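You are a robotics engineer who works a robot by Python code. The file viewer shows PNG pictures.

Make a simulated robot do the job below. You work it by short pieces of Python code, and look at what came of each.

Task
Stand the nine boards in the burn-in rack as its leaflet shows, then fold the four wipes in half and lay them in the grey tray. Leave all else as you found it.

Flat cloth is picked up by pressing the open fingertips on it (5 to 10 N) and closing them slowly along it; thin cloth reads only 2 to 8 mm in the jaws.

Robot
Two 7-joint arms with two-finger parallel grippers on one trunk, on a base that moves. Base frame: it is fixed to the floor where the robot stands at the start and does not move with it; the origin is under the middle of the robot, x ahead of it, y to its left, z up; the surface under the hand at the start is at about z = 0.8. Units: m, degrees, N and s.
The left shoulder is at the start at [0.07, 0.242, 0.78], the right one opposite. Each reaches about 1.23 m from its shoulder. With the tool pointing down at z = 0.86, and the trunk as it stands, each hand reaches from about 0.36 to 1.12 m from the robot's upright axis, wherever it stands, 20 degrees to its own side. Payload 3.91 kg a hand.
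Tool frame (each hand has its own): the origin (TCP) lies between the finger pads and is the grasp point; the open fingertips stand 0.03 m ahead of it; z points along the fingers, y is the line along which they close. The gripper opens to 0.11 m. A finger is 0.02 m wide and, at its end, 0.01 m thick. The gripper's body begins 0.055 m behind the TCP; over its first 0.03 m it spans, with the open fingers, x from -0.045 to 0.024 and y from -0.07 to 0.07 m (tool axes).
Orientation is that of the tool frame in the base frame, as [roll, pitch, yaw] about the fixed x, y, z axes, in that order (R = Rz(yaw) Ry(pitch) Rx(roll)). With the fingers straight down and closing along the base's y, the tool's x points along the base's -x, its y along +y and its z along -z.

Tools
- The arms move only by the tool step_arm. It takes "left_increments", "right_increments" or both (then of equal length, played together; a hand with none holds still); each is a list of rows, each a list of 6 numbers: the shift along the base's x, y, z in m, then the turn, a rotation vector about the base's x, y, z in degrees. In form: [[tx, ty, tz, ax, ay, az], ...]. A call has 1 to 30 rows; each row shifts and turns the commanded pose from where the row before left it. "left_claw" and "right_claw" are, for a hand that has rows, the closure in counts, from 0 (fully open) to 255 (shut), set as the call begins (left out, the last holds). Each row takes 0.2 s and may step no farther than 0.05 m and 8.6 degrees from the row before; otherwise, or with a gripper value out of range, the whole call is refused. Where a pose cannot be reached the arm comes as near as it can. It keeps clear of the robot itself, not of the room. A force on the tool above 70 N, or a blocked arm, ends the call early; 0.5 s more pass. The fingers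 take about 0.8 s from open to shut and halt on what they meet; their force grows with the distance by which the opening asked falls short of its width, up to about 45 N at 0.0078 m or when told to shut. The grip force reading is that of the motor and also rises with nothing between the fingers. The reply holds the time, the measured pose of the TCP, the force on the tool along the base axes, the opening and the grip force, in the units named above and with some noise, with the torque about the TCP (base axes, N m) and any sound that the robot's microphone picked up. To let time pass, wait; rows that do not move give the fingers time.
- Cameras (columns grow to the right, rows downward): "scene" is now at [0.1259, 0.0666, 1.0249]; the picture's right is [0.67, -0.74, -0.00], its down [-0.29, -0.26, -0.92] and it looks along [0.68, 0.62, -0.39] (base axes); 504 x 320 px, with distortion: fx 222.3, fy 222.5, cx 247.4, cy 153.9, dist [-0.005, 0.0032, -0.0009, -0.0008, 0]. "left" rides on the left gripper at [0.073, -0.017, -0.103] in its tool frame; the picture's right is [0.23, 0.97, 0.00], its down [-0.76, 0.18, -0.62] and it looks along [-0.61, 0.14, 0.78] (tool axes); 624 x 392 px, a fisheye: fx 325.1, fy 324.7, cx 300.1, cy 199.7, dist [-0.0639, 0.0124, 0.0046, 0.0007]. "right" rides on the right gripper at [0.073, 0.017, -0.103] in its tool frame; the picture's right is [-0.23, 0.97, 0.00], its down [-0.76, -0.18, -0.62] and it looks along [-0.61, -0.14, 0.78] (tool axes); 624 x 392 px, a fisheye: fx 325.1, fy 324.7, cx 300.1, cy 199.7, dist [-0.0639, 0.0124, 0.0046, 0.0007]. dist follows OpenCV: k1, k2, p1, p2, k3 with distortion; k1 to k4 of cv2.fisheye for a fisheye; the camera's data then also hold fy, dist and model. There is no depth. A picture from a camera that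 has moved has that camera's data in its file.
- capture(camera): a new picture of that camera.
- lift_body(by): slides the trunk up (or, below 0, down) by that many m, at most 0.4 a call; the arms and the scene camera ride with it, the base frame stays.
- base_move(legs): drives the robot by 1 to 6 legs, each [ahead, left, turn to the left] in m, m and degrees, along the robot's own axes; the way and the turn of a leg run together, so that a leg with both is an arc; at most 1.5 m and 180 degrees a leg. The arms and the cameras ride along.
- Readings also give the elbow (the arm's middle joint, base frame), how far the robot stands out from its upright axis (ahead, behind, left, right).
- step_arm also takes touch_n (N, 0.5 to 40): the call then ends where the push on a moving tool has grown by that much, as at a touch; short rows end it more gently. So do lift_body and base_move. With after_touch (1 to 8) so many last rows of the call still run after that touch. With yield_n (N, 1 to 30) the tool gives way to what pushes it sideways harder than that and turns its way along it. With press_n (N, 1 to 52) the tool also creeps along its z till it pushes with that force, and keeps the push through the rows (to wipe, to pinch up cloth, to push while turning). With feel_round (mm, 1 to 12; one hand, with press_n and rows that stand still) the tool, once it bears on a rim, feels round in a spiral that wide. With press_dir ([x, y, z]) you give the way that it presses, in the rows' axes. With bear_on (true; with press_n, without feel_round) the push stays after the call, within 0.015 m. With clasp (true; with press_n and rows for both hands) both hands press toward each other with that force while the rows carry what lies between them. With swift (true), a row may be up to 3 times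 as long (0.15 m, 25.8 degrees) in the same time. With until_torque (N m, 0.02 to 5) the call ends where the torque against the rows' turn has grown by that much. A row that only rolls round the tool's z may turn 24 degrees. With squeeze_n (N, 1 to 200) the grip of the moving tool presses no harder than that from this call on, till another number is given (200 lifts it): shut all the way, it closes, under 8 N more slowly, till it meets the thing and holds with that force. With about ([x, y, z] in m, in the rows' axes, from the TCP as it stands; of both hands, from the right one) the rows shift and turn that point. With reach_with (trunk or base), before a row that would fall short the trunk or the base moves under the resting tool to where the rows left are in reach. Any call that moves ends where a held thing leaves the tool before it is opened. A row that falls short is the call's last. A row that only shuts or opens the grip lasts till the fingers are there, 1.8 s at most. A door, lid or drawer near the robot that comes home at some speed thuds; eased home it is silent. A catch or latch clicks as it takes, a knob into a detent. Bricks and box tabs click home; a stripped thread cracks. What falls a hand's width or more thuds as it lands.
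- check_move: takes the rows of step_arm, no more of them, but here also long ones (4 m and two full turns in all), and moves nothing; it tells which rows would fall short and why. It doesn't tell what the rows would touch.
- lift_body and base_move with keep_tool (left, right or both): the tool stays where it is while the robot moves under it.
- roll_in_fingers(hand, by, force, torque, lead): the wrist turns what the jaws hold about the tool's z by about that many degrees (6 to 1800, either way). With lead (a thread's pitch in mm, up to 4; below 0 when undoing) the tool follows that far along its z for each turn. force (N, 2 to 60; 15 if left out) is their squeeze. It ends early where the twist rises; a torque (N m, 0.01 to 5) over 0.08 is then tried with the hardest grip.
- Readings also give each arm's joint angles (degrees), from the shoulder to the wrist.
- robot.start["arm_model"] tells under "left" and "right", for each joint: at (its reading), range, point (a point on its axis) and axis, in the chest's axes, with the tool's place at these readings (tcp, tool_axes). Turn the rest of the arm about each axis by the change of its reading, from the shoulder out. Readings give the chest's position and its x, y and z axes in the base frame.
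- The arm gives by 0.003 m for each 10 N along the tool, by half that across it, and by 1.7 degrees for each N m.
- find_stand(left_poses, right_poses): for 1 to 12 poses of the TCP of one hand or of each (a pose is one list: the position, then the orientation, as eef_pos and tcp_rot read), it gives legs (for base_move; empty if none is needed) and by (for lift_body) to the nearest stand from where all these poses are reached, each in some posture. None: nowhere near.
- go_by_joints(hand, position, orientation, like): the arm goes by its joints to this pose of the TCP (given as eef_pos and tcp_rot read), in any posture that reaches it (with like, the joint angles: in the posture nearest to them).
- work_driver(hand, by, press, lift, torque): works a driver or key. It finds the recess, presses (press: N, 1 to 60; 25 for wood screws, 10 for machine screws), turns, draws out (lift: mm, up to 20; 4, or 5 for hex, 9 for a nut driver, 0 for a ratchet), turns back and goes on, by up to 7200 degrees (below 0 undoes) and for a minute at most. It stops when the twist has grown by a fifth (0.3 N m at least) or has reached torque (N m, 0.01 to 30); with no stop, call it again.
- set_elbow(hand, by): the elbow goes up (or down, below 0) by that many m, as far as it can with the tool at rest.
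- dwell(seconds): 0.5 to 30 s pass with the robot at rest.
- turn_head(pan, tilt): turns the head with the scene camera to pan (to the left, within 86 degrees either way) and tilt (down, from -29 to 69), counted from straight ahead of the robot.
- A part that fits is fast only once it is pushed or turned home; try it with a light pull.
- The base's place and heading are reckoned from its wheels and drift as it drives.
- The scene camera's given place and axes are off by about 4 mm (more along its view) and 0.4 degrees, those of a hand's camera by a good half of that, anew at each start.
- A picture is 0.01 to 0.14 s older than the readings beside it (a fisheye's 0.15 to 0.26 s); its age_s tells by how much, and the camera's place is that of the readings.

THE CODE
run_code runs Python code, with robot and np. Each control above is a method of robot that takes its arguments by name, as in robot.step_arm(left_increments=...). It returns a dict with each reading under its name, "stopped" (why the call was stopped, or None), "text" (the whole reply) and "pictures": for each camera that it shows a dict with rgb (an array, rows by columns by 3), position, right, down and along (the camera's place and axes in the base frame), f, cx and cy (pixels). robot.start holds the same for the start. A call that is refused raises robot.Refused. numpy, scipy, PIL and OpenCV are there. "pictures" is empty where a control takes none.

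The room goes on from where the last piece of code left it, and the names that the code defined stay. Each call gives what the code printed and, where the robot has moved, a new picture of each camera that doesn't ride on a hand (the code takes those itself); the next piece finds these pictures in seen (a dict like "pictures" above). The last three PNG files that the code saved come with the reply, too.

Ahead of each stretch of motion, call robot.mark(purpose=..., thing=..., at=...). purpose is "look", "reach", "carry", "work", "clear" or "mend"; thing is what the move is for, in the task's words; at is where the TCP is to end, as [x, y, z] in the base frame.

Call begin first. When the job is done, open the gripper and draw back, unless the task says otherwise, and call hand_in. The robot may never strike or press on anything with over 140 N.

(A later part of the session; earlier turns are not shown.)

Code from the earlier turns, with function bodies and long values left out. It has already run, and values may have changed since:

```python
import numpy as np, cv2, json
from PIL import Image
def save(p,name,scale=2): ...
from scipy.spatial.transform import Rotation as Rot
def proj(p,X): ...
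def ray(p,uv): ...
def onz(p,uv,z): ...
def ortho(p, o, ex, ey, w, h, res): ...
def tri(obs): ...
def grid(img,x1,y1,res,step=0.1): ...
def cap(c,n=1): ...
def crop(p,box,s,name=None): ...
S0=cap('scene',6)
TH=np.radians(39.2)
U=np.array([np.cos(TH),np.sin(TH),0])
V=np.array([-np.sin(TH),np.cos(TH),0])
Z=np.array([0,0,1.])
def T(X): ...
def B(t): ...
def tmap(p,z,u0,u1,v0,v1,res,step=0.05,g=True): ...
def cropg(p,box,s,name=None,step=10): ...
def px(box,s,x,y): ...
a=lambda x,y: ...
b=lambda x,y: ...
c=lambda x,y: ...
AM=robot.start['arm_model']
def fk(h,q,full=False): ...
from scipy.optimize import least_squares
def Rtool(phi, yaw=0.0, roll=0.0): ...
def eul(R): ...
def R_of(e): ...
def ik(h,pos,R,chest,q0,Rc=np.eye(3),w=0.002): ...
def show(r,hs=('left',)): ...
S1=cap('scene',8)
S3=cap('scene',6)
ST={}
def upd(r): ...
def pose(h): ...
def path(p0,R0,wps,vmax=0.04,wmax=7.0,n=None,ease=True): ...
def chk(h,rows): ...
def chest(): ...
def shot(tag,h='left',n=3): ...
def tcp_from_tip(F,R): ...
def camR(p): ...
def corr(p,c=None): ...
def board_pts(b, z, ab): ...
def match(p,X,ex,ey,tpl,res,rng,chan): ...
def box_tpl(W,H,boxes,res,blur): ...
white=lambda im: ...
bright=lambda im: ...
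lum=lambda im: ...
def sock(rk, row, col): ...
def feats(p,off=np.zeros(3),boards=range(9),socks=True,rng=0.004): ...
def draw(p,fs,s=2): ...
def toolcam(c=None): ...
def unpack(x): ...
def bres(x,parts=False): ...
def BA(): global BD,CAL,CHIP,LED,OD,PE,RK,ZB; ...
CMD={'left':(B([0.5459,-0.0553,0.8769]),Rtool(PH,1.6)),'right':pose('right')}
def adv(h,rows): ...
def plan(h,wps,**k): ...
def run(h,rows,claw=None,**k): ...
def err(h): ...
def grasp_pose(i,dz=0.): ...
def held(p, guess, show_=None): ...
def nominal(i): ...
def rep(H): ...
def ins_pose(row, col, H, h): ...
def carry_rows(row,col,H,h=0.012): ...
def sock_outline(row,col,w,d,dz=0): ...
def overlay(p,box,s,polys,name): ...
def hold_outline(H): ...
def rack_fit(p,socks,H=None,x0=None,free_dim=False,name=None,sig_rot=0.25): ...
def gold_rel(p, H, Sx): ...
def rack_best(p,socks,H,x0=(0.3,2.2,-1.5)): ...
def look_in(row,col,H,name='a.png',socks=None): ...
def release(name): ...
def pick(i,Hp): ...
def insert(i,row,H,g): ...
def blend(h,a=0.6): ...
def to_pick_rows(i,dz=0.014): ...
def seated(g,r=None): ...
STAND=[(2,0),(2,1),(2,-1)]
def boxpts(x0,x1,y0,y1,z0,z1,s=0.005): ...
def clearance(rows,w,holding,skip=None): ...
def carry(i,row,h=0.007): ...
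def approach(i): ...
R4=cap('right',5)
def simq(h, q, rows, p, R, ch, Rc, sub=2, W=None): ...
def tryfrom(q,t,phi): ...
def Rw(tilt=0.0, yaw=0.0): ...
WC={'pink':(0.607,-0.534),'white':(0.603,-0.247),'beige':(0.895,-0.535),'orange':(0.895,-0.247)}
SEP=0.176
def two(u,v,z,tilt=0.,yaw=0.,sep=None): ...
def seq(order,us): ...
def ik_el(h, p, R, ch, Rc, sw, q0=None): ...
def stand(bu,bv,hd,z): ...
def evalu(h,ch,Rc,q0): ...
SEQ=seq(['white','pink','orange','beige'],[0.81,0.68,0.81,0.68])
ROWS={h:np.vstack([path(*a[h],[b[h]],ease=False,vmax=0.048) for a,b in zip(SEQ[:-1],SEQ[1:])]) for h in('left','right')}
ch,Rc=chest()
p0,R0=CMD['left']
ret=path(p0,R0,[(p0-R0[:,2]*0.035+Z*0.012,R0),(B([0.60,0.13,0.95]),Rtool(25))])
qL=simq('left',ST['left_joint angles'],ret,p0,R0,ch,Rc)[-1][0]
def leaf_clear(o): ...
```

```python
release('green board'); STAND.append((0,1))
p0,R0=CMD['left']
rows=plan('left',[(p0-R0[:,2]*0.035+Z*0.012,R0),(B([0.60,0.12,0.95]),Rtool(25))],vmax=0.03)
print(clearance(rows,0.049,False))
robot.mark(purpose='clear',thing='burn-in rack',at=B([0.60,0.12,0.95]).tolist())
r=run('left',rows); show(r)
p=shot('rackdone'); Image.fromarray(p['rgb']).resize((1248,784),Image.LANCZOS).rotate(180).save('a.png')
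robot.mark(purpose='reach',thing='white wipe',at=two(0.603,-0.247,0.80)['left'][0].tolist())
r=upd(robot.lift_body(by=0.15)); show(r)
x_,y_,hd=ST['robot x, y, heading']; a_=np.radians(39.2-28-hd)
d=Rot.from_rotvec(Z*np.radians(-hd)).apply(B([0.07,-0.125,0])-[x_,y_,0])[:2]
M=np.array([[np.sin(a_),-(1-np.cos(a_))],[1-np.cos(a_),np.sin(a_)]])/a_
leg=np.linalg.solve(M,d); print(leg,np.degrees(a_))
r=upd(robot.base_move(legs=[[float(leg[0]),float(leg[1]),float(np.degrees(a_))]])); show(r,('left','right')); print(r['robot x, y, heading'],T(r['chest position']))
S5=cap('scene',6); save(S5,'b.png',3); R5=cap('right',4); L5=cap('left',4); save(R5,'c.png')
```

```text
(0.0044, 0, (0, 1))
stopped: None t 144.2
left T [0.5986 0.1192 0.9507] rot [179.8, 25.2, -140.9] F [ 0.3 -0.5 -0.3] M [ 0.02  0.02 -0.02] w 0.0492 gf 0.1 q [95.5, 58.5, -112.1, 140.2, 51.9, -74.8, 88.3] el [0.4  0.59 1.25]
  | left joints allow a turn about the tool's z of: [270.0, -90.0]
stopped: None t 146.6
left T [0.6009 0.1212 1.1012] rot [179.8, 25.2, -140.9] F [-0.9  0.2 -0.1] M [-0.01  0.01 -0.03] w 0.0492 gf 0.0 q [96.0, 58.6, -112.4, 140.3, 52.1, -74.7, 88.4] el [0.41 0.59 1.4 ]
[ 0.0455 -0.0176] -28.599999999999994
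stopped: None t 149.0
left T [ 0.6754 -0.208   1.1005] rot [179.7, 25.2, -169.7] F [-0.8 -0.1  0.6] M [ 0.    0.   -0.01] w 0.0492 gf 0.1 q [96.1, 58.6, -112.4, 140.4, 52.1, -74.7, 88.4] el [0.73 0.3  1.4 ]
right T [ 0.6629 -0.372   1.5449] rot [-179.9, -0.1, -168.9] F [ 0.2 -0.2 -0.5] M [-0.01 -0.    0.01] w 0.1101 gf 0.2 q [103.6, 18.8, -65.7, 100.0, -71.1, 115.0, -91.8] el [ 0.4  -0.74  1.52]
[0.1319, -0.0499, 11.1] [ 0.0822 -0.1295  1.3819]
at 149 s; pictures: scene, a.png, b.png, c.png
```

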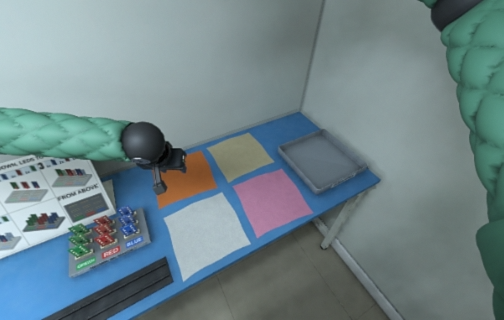

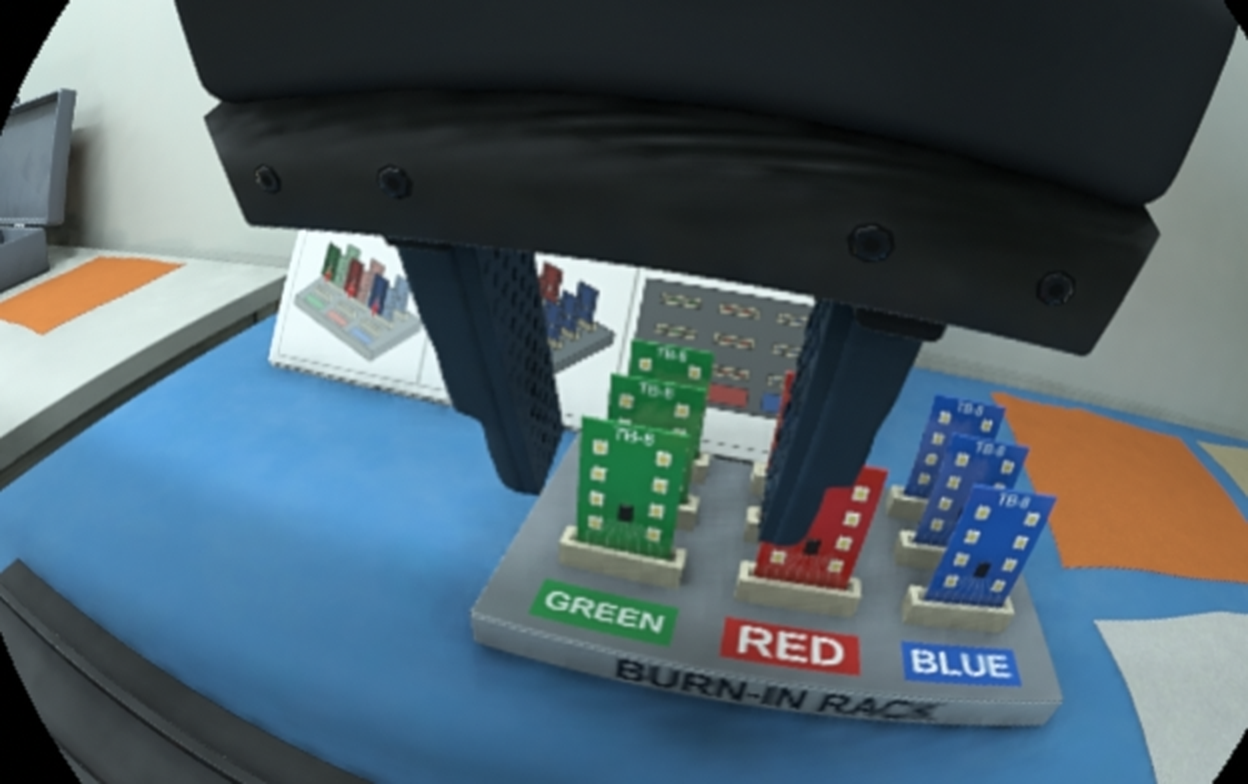

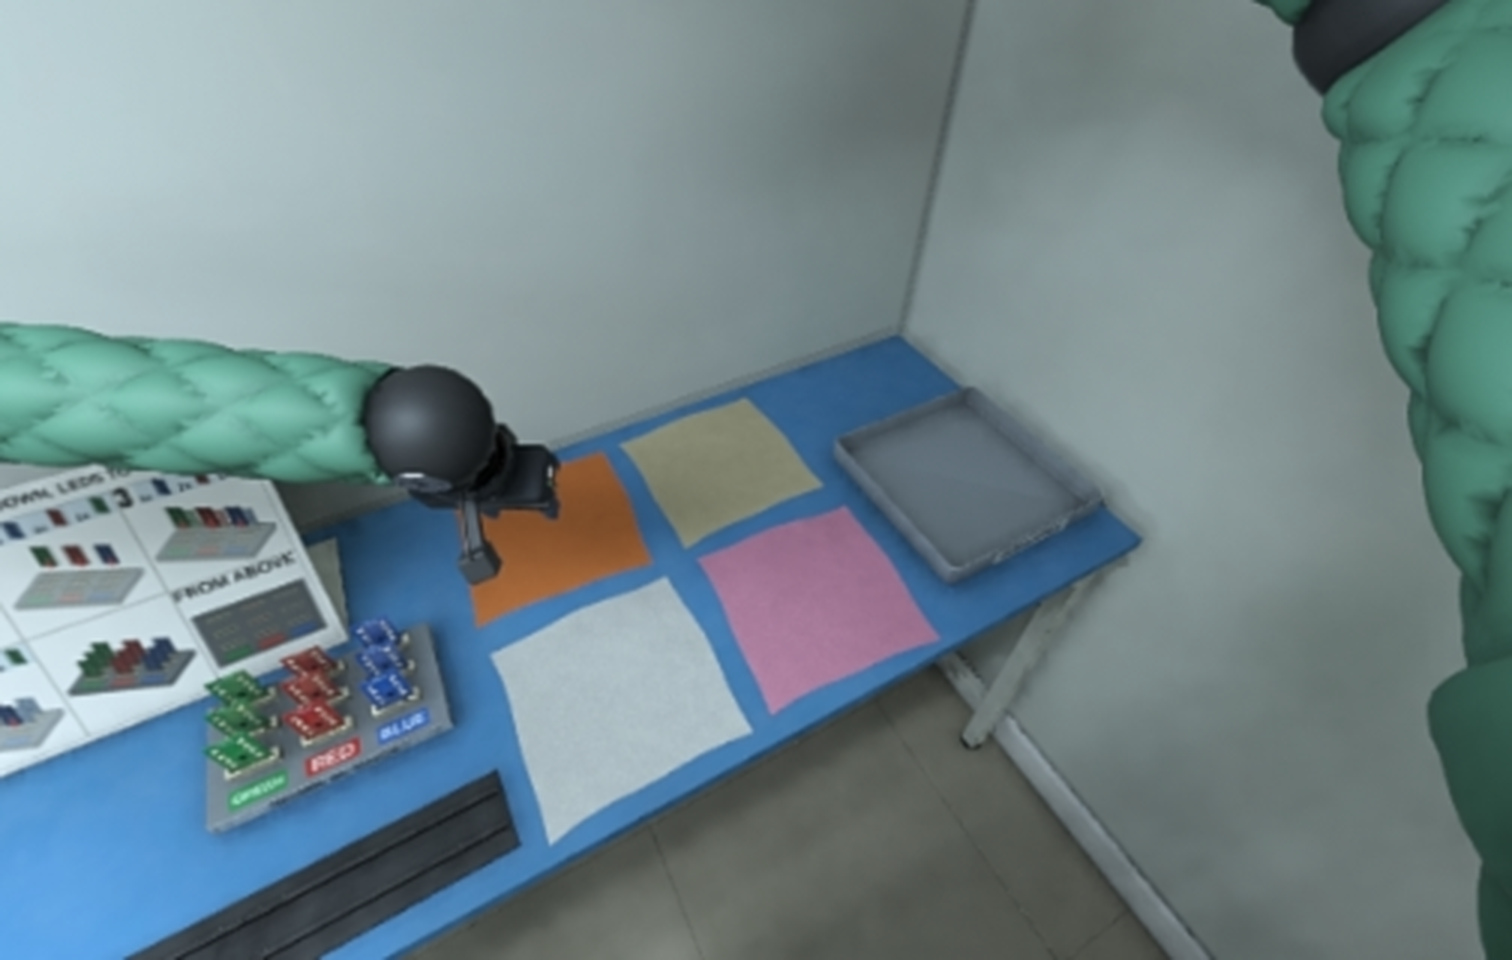

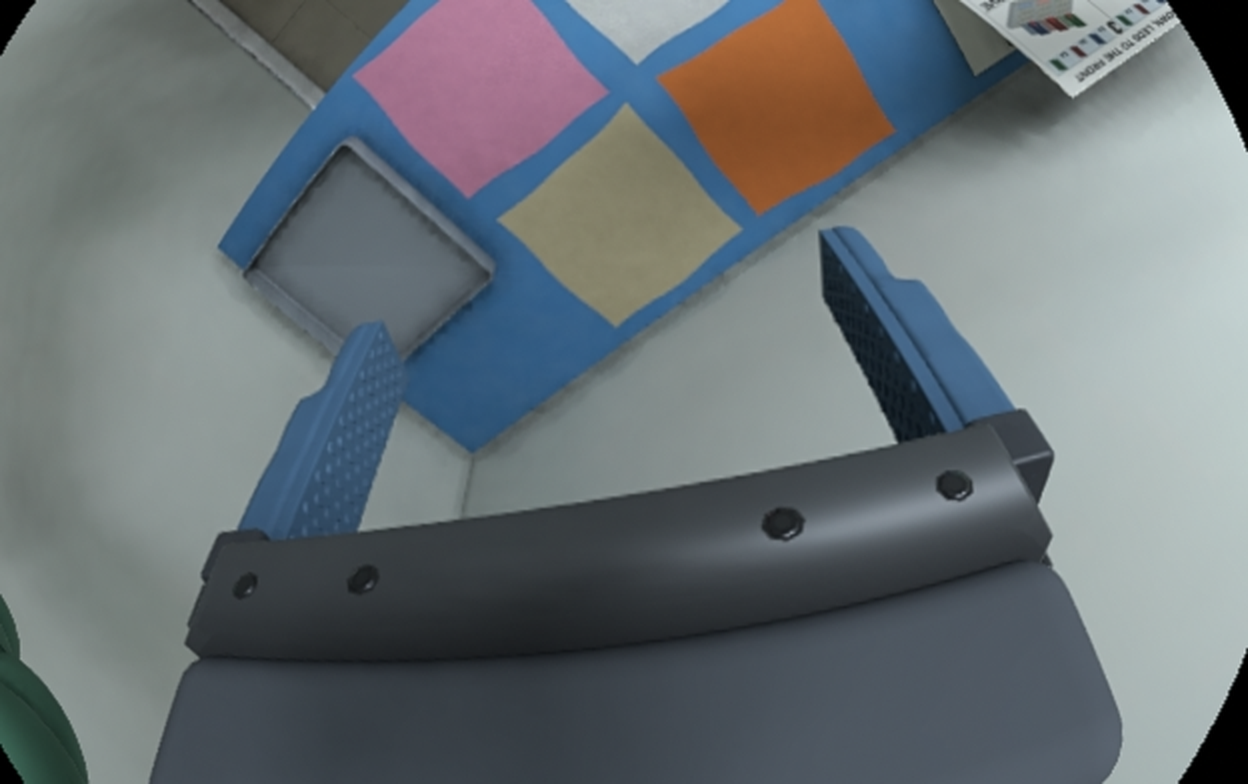

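```python
Image.fromarray(tmap(S5,0.80,0.4,1.1,-1.1,0.0,0.0008,0.05)).save('a.png')
Image.fromarray(tmap(R5,0.80,0.4,1.1,-1.1,0.0,0.0008,0.05)).save('b.png')
CMD={h:pose(h) for h in('left','right')}
ch,Rc=chest()
for sw in(75,90):
    q0,e=ik_el('left',*SEQ[0]['left'],ch,Rc,sw); print(sw,q0.round(),e,evalu('left',ch,Rc,q0),leaf_clear(simq('left',q0,ROWS['left'],*SEQ[0]['left'],ch,Rc,sub=1)))
o=simq('right',ST['right_joint angles'],path(*CMD['right'],[SEQ[0]['right']]),*CMD['right'],ch,Rc); print(o[-1],evalu('right',ch,Rc,o[-1][0]))
```

```text
75 [ 33.  56. -66. 130.  51. -89.   6.] 1.6231157744065132e-05 err 0.000 marg [ 96.  10.  52.   7.  93.  10. 150.] q4min 31 el v[-0.31,0.34] zmin 1.03 umax 0.76 axis 0.51 0.11633463819825005
90 [ 57.  58. -93. 130.  55. -78.  14.] 1.3589440665862786e-05 err 0.000 marg [ 89.   8.  33.   7.  80.  27. 144.] q4min 31 el v[-0.33,0.33] zmin 1.14 umax 0.79 axis 0.55 0.11630828610686782
(array([  64.1156,   23.8881,  -96.1719,  110.5913, -118.4223,   83.5296,  -28.3839]), array([ 0.3394, -0.7542,  1.1538]), array([ 0.6031, -0.3351,  1.08  ]), np.float64(8.411217746281296e-05)) err 0.000 marg [93. 23. 49. 27. 42. 25. 68.] q4min 41 el v[-0.91,-0.57] zmin 1.13 umax 0.48 axis 0.59
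at 149 s; pictures: a.png, b.png
```

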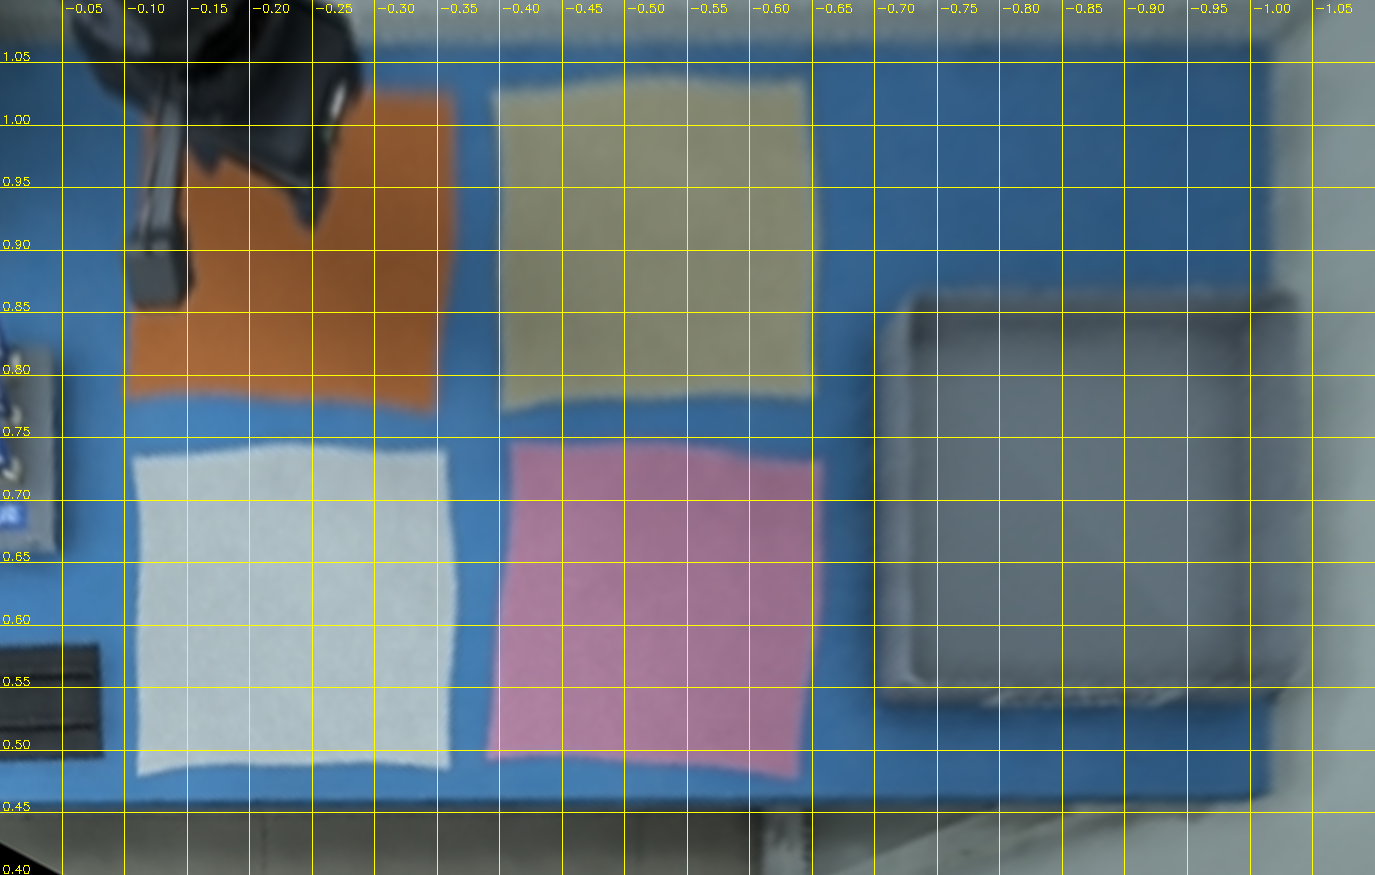

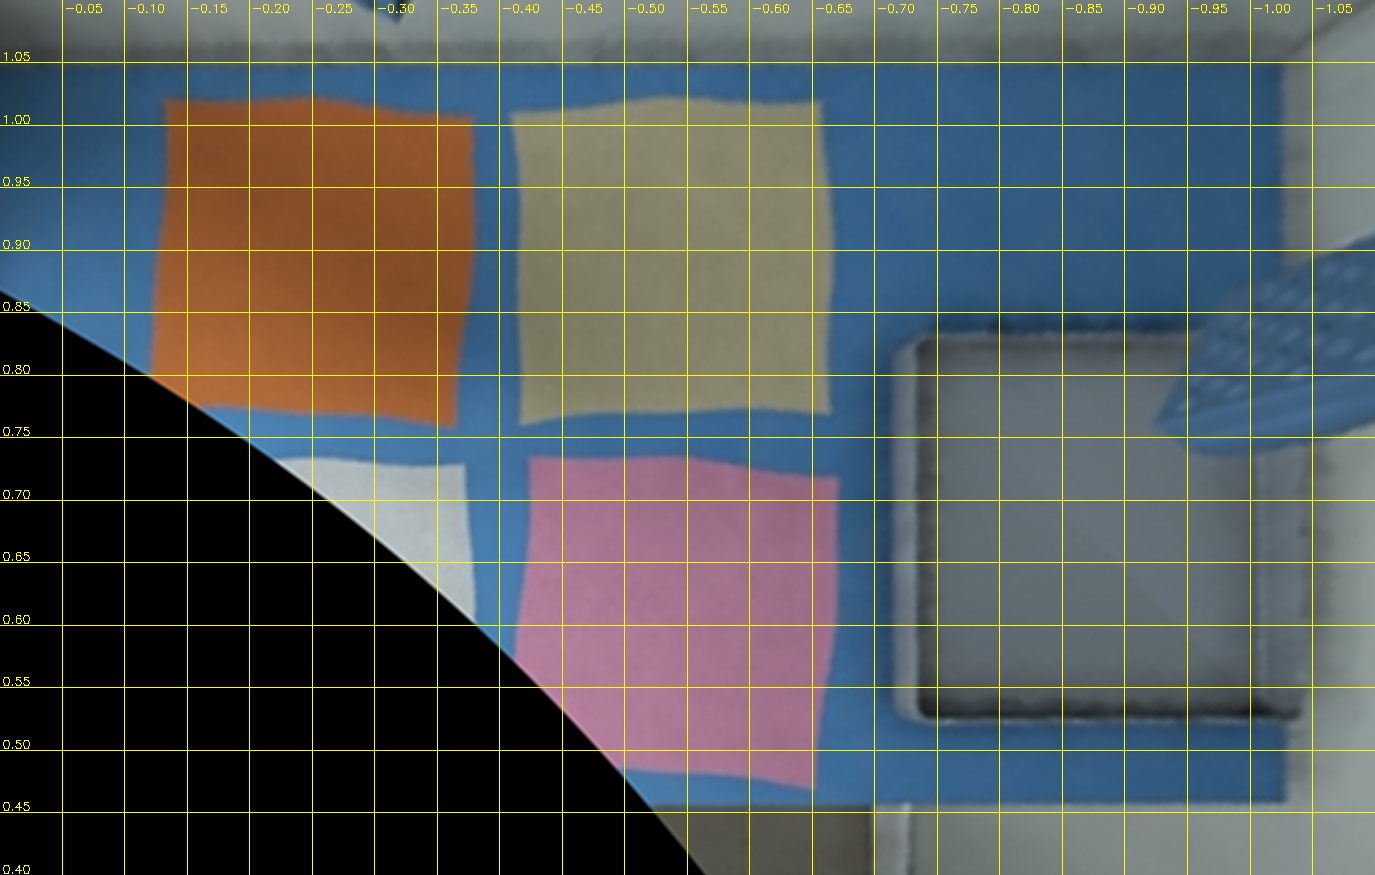

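```python
WC={'pink':(0.605,-0.538),'white':(0.603,-0.251),'beige':(0.894,-0.539),'orange':(0.893,-0.251)}
hv=two(*WC['white'],0.86)
robot.mark(purpose='reach',thing='white wipe',at=two(*WC['white'],0.80)['left'][0].tolist())
r=upd(robot.go_by_joints(hand='left',position=hv['left'][0].tolist(),orientation=eul(hv['left'][1]).tolist(),like=q0.tolist())); show(r)
CMD['left']=hv['left']
rows=plan('right',[(hv['right'][0]+Z*0.2-V*0.025,hv['right'][1]),hv['right']],vmax=0.048); print(len(rows)); chk('right',rows)
```

```text
stopped: None t 152.2
left T [ 0.6033 -0.1618  0.8906] rot [-179.9, 0.1, 129.3] F [-0.3 -0.1  0.8] M [ 0.   -0.01  0.  ] w 0.0492 gf 0.1 q [56.2, 57.8, -92.5, 130.2, 55.2, -78.5, 14.5] el [0.69 0.32 1.2 ]
18
every row is in reach
at 152 s; pictures: scene
```

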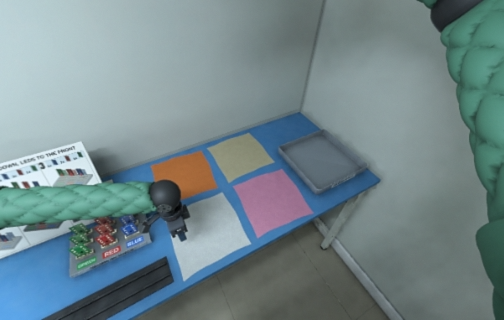

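```python
pL,RL=np.array(robot.start['left_eef_pos']),R_of(robot.start['left_tcp_rot'])
for y in(-0.017,):
    im=ortho(S0,pL+RL@np.array([0.16,y,-0.28]),-RL[:,0],RL[:,2],0.28,0.33,0.0004)
    for x_ in np.arange(-0.1,0.16,0.02):
        i=int((0.16-x_)/0.0004); cv2.line(im,(i,0),(i,im.shape[0]),(255,255,0),1); cv2.putText(im,'%.2f'%x_,(i+2,12),0,0.4,(255,0,0),1)
    for z_ in np.arange(-0.26,0.05,0.02):
        j=int((z_+0.28)/0.0004); cv2.putText(im,'%.2f'%z_,(2,j),0,0.4,(255,0,0),1)
    Image.fromarray(im).save('a.png')
L6=cap('left',3); save(L6,'b.png')
Rr=cap('right',3); crop(cap('scene',4),(120,160,240,260),8,'c.png')
```

```text
at 152 s; pictures: a.png, b.png, c.png
```

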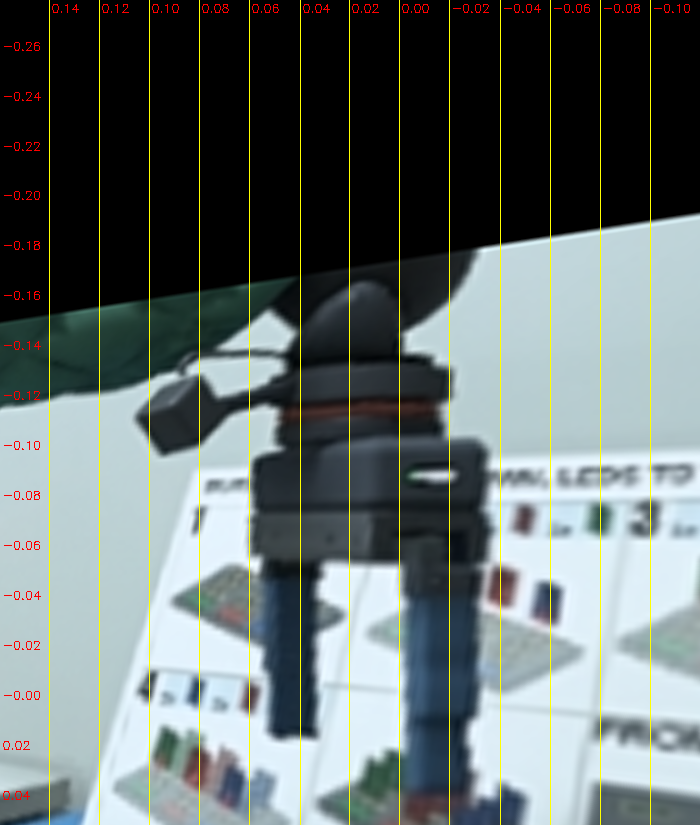

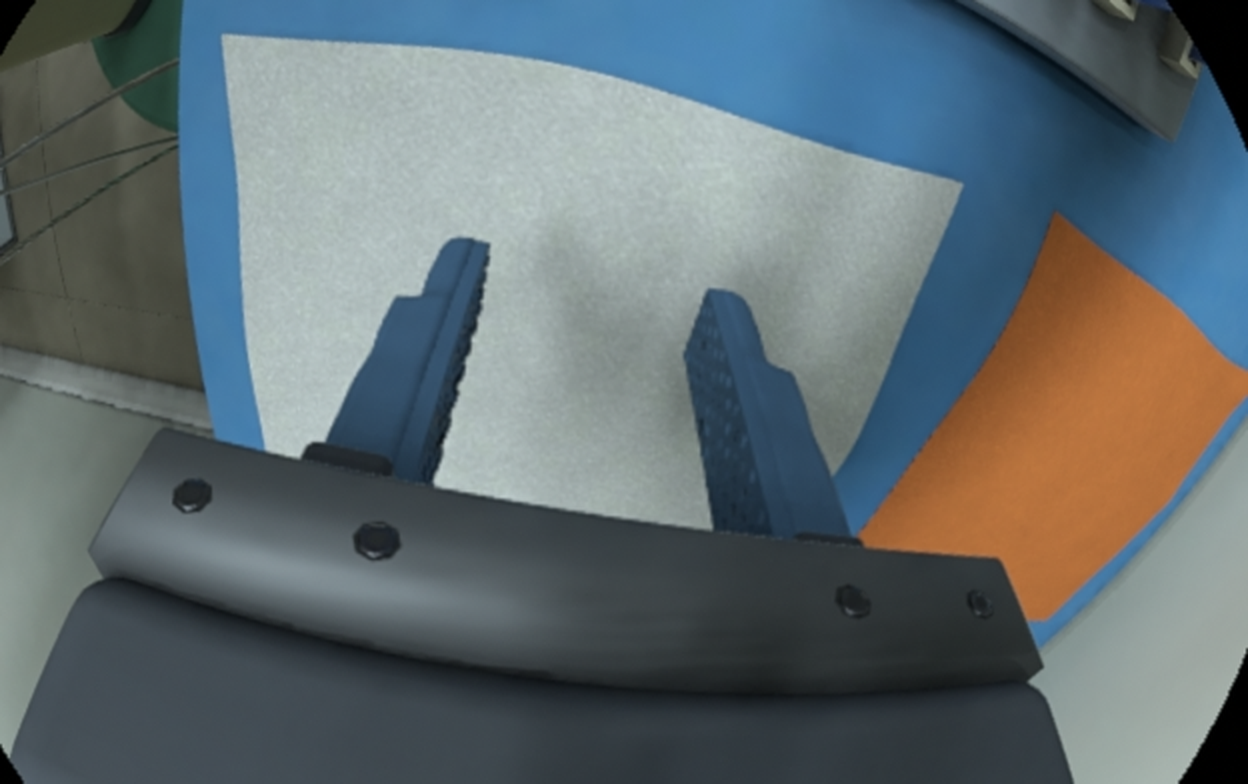

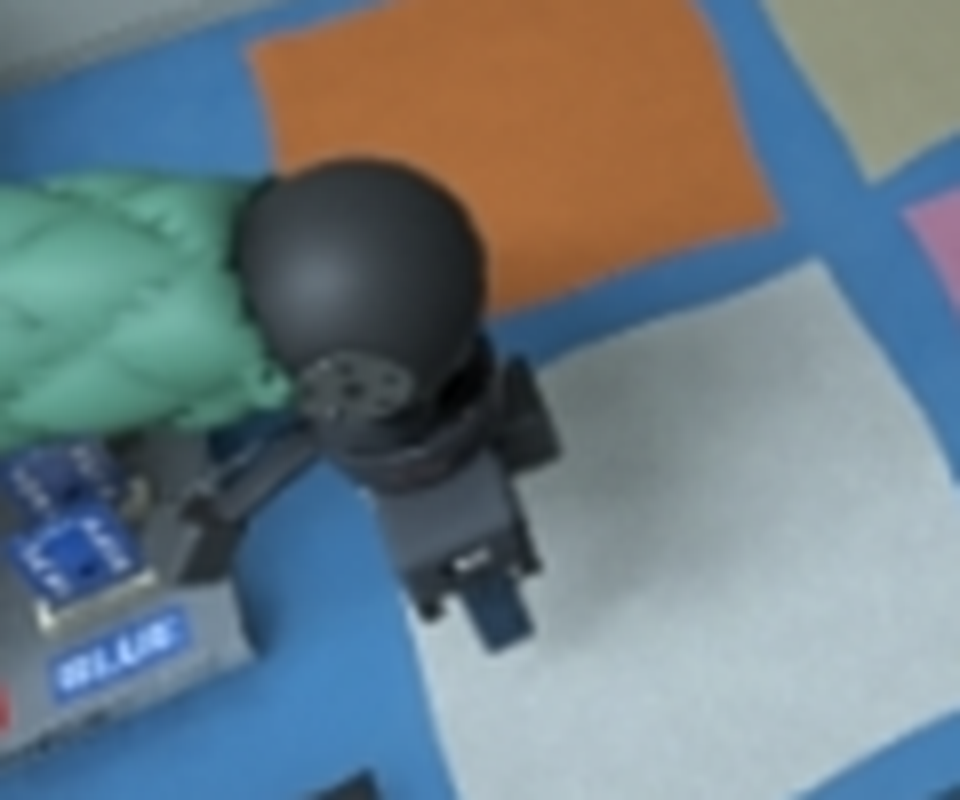

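```python
robot.mark(purpose='reach',thing='white wipe',at=two(*WC['white'],0.80)['right'][0].tolist())
r=run('right',np.r_[rows,np.zeros((2,6))],claw=142); show(r,('left','right')); print(err('right'))
# right camera: mount shift from where its fingertips appear
Rr=shot('hoverW','right'); Ll=shot('hoverW','left')
save(Rr,'a.png')
def both_map(z,u0,u1,v0,v1,res,ps,step=0.02):
    return np.hstack([tmap(p,z,u0,u1,v0,v1,res,step) for p in ps])
Image.fromarray(both_map(0.802,0.45,0.76,-0.42,-0.09,0.0005,[corr(Ll),Rr])).save('b.png')
```

```text
stopped: None t 156.9
left T [ 0.6032 -0.1615  0.8906] rot [-179.9, 0.1, 129.3] F [-0.2 -0.2  0.2] M [ 0.02 -0.    0.03] w 0.0492 gf 0.0 q [56.1, 57.9, -92.4, 130.2, 55.2, -78.6, 14.4] el [0.68 0.32 1.2 ]
right T [ 0.5998 -0.3386  0.8926] rot [180.0, 0.0, 129.4] F [-0.1 -0.2 -0.5] M [ 0.01 -0.01 -0.01] w 0.0493 gf 0.0 q [76.3, 22.1, -109.3, 111.6, -112.2, 72.5, -23.0] el [ 0.38 -0.76  1.25]
  | right joints allow a turn about the tool's z of: [230.0, -150.0]
(array([-3.2,  0.4,  2.6]), array([ 0. , -0. ,  0.2]))
at 157 s; pictures: scene, a.png, b.png
```

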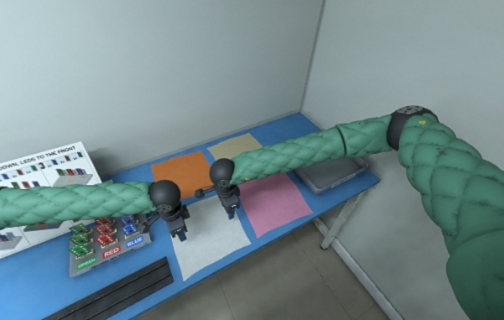

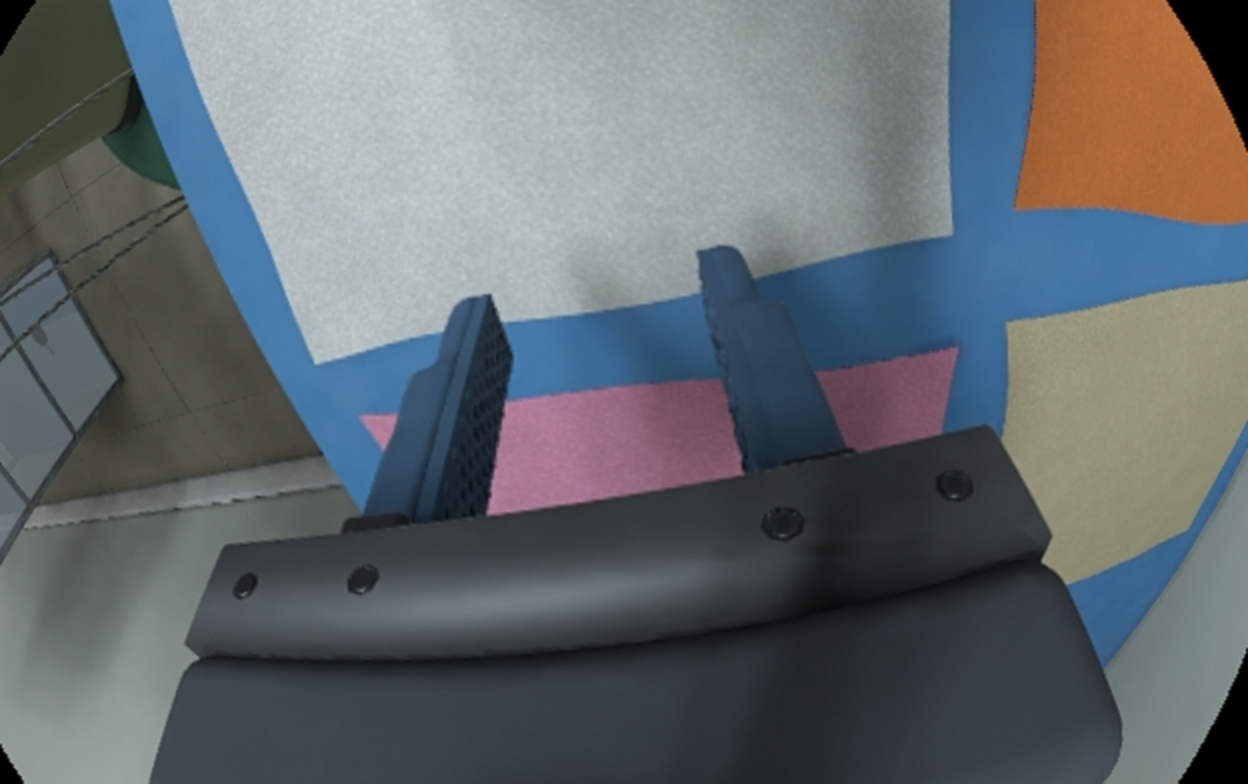

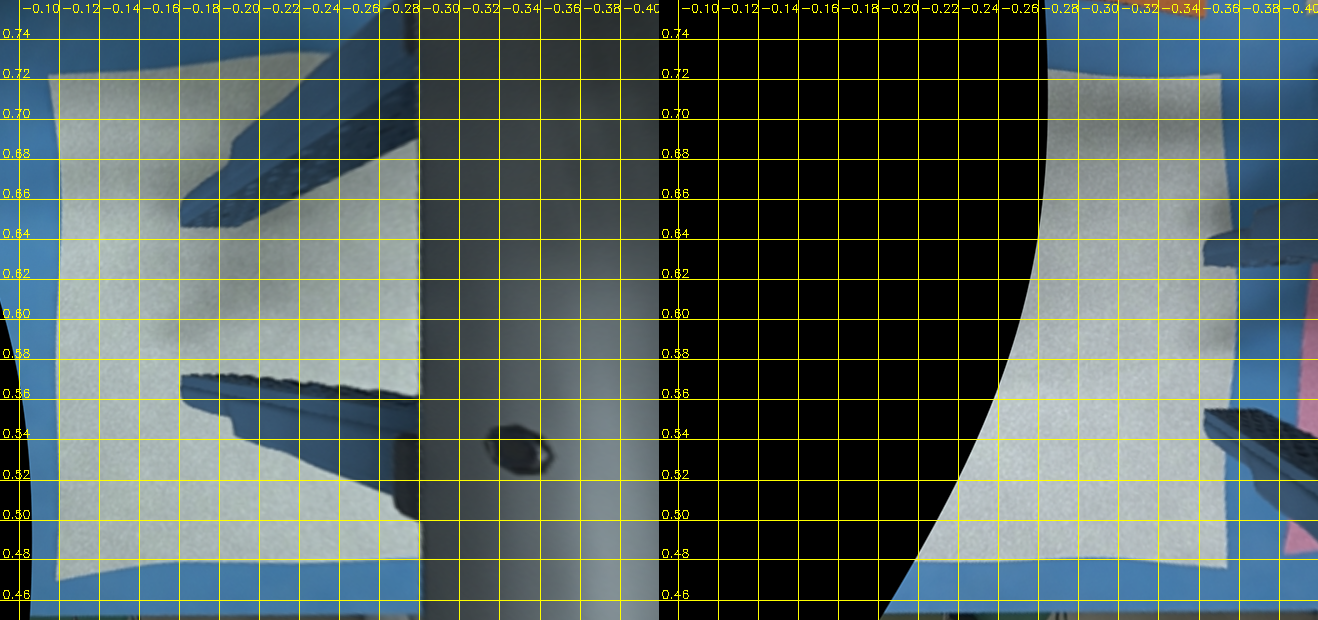

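```python
def plan2(wps,**k):
    rl={h:plan(h,[w[h] for w in wps],**k) for h in('left','right')}
    n=max(len(v) for v in rl.values()); k=dict(k,n=n)
    for it in range(5):
        rl={h:plan(h,[w[h] for w in wps],**k) for h in('left','right')}
        if len(rl['left'])==len(rl['right']): return rl
        k['n']=max(len(v) for v in rl.values())
def pad(rl,n): return {h:np.r_[v,np.zeros((n,6))] for h,v in rl.items()}
def run2(rl,claw=None,**k):
    a={h+'_increments':np.asarray(v,float).tolist() for h,v in rl.items()}
    if claw is not None: a.update({h+'_claw':int(claw) for h in rl})
    r=upd(robot.step_arm(**a,**k))
    for h in rl:
        if r['stopped'] or 'press_n' in k: CMD[h]=pose(h)
        else: adv(h,np.asarray(rl[h],float))
    return r
def still(n): return {h:np.zeros((n,6)) for h in('left','right')}
def predict(rl):
    ch,Rc=chest()
    for h in rl:
        o=simq(h,ST[h+'_joint angles'],rl[h],*CMD[h],ch,Rc); Q=np.array([a[0] for a in o]); E=np.array([a[1] for a in o]); rg=np.array(AM[h]['range'])
        print(h,len(rl[h]),'err %.3f'%max(a[3] for a in o),'marg',np.minimum(Q-rg[:,0],rg[:,1]-Q).min(0).round(),'elbow vmin %.2f zmin %.2f'%(E[:,1].min(),E[:,2].min()),'end',E[-1].round(2))
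    print(robot.check_move(**{h+'_increments':v.tolist() for h,v in rl.items()})['text'])
BH=('left','right')
blend('left',0.7); blend('right',0.9)
predict(plan2([two(0.601,-0.248,0.80),two(0.601,-0.248,0.97),two(0.81,-0.855,0.97),two(0.705,-0.855,0.815,25)],vmax=0.048))
r=run2(plan2([two(0.601,-0.248,0.809)],vmax=0.025)); show(r,BH)
robot.mark(purpose='work',thing='white wipe',at=two(0.601,-0.248,0.80)['left'][0].tolist())
r=run2(still(4),press_n=7); show(r,BH)
```

```text
left 35 err 0.000 marg [ 95.  12.  46.   7.  90.  26. 156.] elbow vmin -0.30 zmin 1.18 end [ 0.61 -0.29  1.18]
right 35 err 0.000 marg [85. 43. 35. 27. 49. 37. 70.] elbow vmin -0.88 zmin 1.21 end [ 0.17 -0.88  1.24]
Traceback (most recent call last):
  File "code49", line 27, in <module>
    predict(plan2([two(0.601,-0.248,0.80),two(0.601,-0.248,0.97),two(0.81,-0.855,0.97),two(0.705,-0.855,0.815,25)],vmax=0.048))
    ~~~~~~~^^^^^^^^^^^^^^^^^^^^^^^^^^^^^^^^^^^^^^^^^^^^^^^^^^^^^^^^^^^^^^^^^^^^^^^^^^^^^^^^^^^^^^^^^^^^^^^^^^^^^^^^^^^^^^^^^^^^
  File "code49", line 24, in predict
    print(robot.check_move(**{h+'_increments':v.tolist() for h,v in rl.items()})['text'])
          ~~~~~~~~~~~~~~~~^^^^^^^^^^^^^^^^^^^^^^^^^^^^^^^^^^^^^^^^^^^^^^^^^^^^^^
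Refused: the rows must be a list of 1 to 30 entries
at 157 s; pictures: none, as the robot has not moved
```

```python
r=run2(plan2([two(0.601,-0.248,0.809)],vmax=0.025)); show(r,BH)
robot.mark(purpose='work',thing='white wipe',at=two(0.601,-0.248,0.80)['left'][0].tolist())
r=run2(still(5),press_n=7); show(r,BH)
```

```text
stopped: None t 158.4
left T [ 0.6009 -0.1611  0.8382] rot [-179.9, 0.1, 129.3] F [ 0.3 -0.5  0.3] M [ 0.01 -0.01  0.  ] w 0.0492 gf 0.1 q [52.8, 56.5, -93.9, 126.3, 51.3, -75.3, 13.9] el [0.68 0.31 1.18]
right T [ 0.6008 -0.334   0.8388] rot [-179.9, -0.2, 129.3] F [ 1.1  0.1 -0.1] M [-0.04  0.01 -0.03] w 0.0493 gf 0.0 q [73.3, 20.6, -111.7, 107.7, -115.1, 69.6, -23.5] el [ 0.38 -0.75  1.22]
  | left joints allow a turn about the tool's z of: [210.0, -220.0]
  | right joints allow a turn about the tool's z of: [240.0, -160.0]
stopped: None t 159.5
left T [ 0.6015 -0.1624  0.8317] rot [180.0, 0.2, 129.3] F [1.1 0.4 7. ] M [ 0.06 -0.07 -0.02] w 0.0492 gf 0.1 q [52.3, 56.2, -94.1, 125.7, 50.7, -74.8, 13.8] el [0.68 0.31 1.18]
right T [ 0.6004 -0.3348  0.8322] rot [180.0, -0.1, 129.3] F [-0.4  0.   9. ] M [-0.03  0.09 -0.01] w 0.0493 gf 0.1 q [72.8, 20.5, -111.9, 107.0, -115.6, 69.2, -23.7] el [ 0.38 -0.74  1.22]
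  | left joints allow a turn about the tool's z of: [210.0, -240.0]
  | right joints allow a turn about the tool's z of: [240.0, -160.0]
at 160 s; pictures: scene
```

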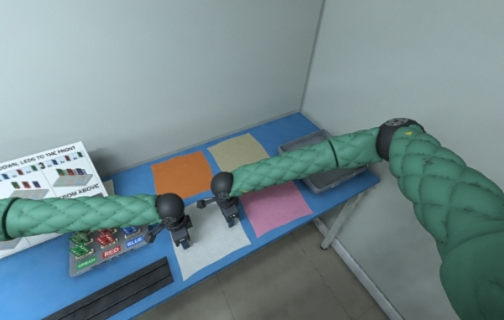

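```python
def pics2(name='a.png',n=2):
    a=cap('left',n); b=cap('right',n)
    im=np.hstack([a['rgb'],b['rgb']]); Image.fromarray(im).resize((1560,490),Image.LANCZOS).save(name); return a,b
r=run2(still(8),claw=255,press_n=7,squeeze_n=15); show(r,BH)
a,b=pics2(); crop(cap('scene',4),(140,170,290,290),7,'b.png')
```

```text
stopped: None t 164.7
left T [ 0.602  -0.1625  0.8317] rot [179.9, 0.3, 129.0] F [ 2.2 -1.   7.4] M [ 0.05 -0.07  0.01] w 0.0018 gf 20.9 q [52.2, 56.2, -93.9, 125.7, 50.5, -74.9, 13.5] el [0.68 0.31 1.18]
right T [ 0.6019 -0.3339  0.8306] rot [180.0, 0.3, 129.2] F [ 1.5 -1.   5.4] M [-0.01 -0.01 -0.01] w 0.0023 gf 14.6 q [72.8, 20.3, -111.9, 107.0, -115.7, 69.6, -23.4] el [ 0.38 -0.74  1.22]
  | left joints allow a turn about the tool's z of: [210.0, -240.0]
  | right joints allow a turn about the tool's z of: [240.0, -160.0]
at 165 s; pictures: scene, a.png, b.png
```

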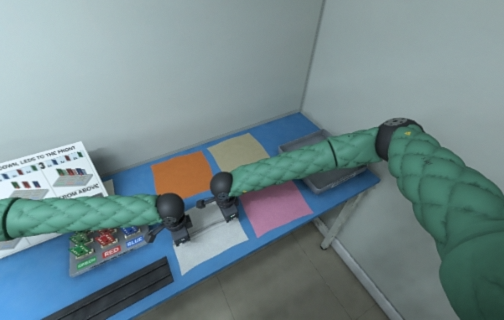

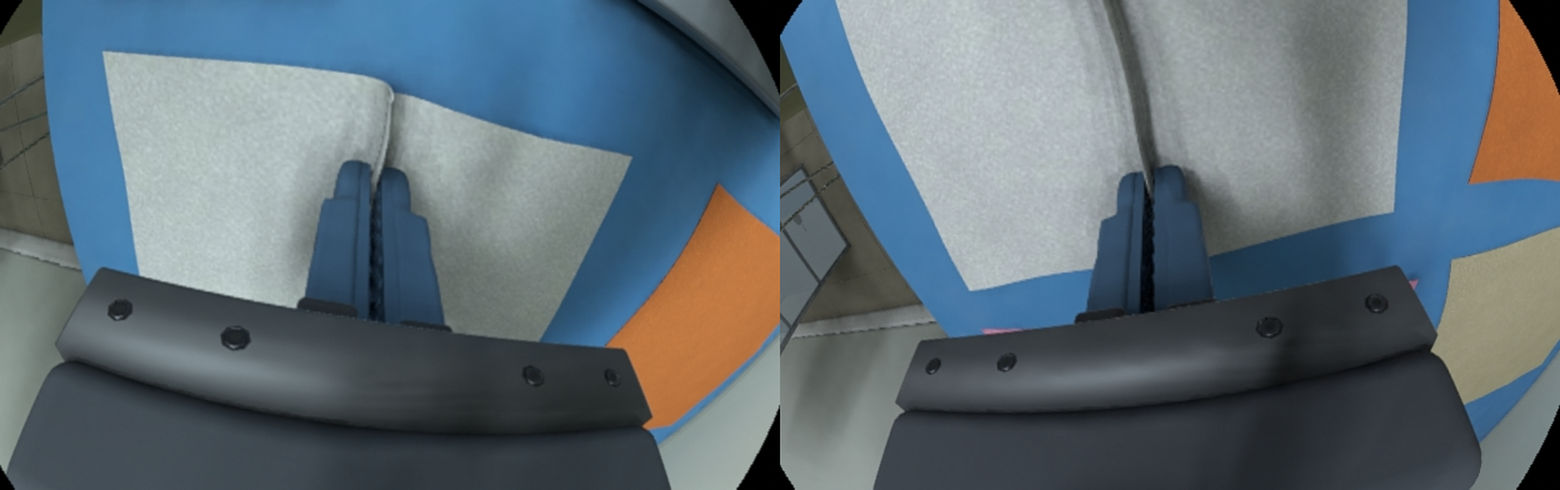

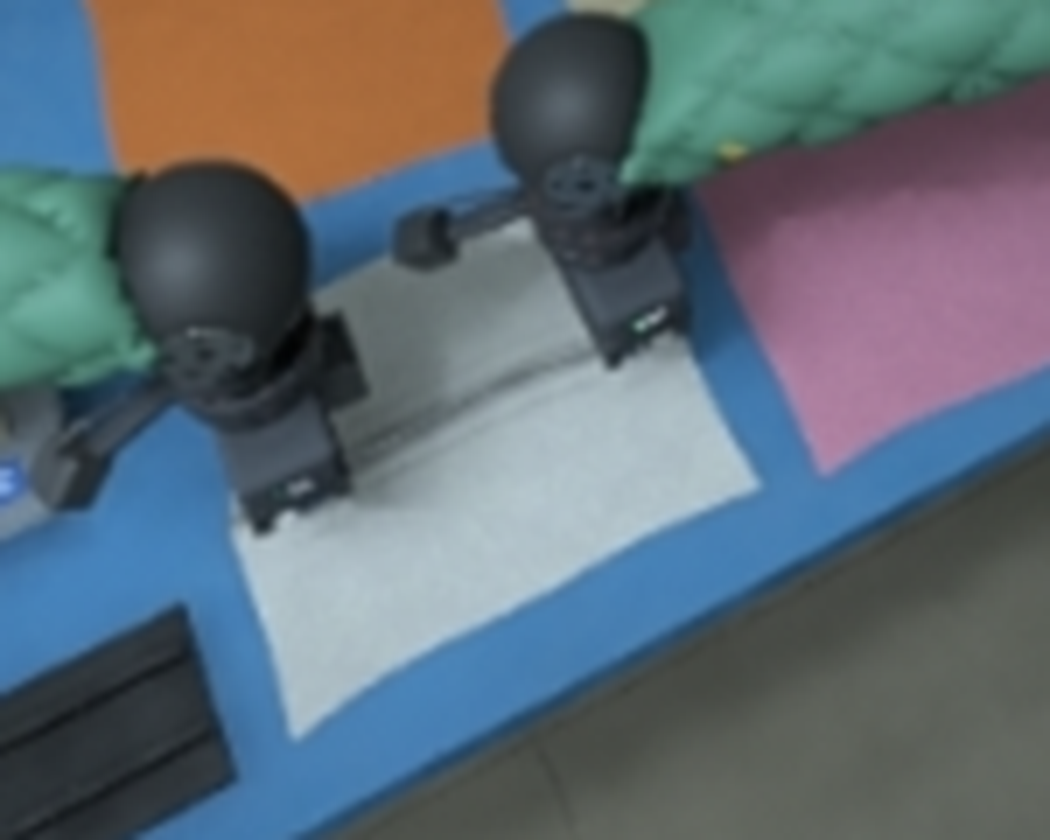

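```python
Image.fromarray(both_map(0.802,0.45,0.76,-0.42,-0.09,0.0005,[corr(a),b])).save('c.png')
robot.mark(purpose='work',thing='white wipe',at=two(0.601,-0.248,0.96)['left'][0].tolist())
r=run2(plan2([two(0.601,-0.248,0.96,sep=0.174)],vmax=0.02)); show(r,BH)
a,b=pics2(); crop(cap('scene',4),(130,130,290,290),6,'b.png')
```

```text
stopped: None t 167.1
left T [ 0.5987 -0.1599  0.9869] rot [-179.8, -0.2, 129.1] F [-0.1 -3.7 -0.4] M [-0.16  0.03 -0.01] w 0.0018 gf 21.3 q [61.4, 60.4, -87.5, 137.0, 63.8, -85.2, 15.3] el [0.69 0.33 1.24]
right T [ 0.5996 -0.3337  0.9883] rot [-180.0, -0.3, 128.9] F [-0.   5.   0.4] M [ 0.11  0.01 -0.01] w 0.0023 gf 14.6 q [82.2, 23.5, -105.1, 117.1, -105.4, 76.9, -21.5] el [ 0.37 -0.77  1.3 ]
  | left joints allow a turn about the tool's z of: [190.0, -160.0]
  | right joints allow a turn about the tool's z of: [210.0, -150.0]
at 168 s; pictures: scene, c.png, a.png, b.png
```

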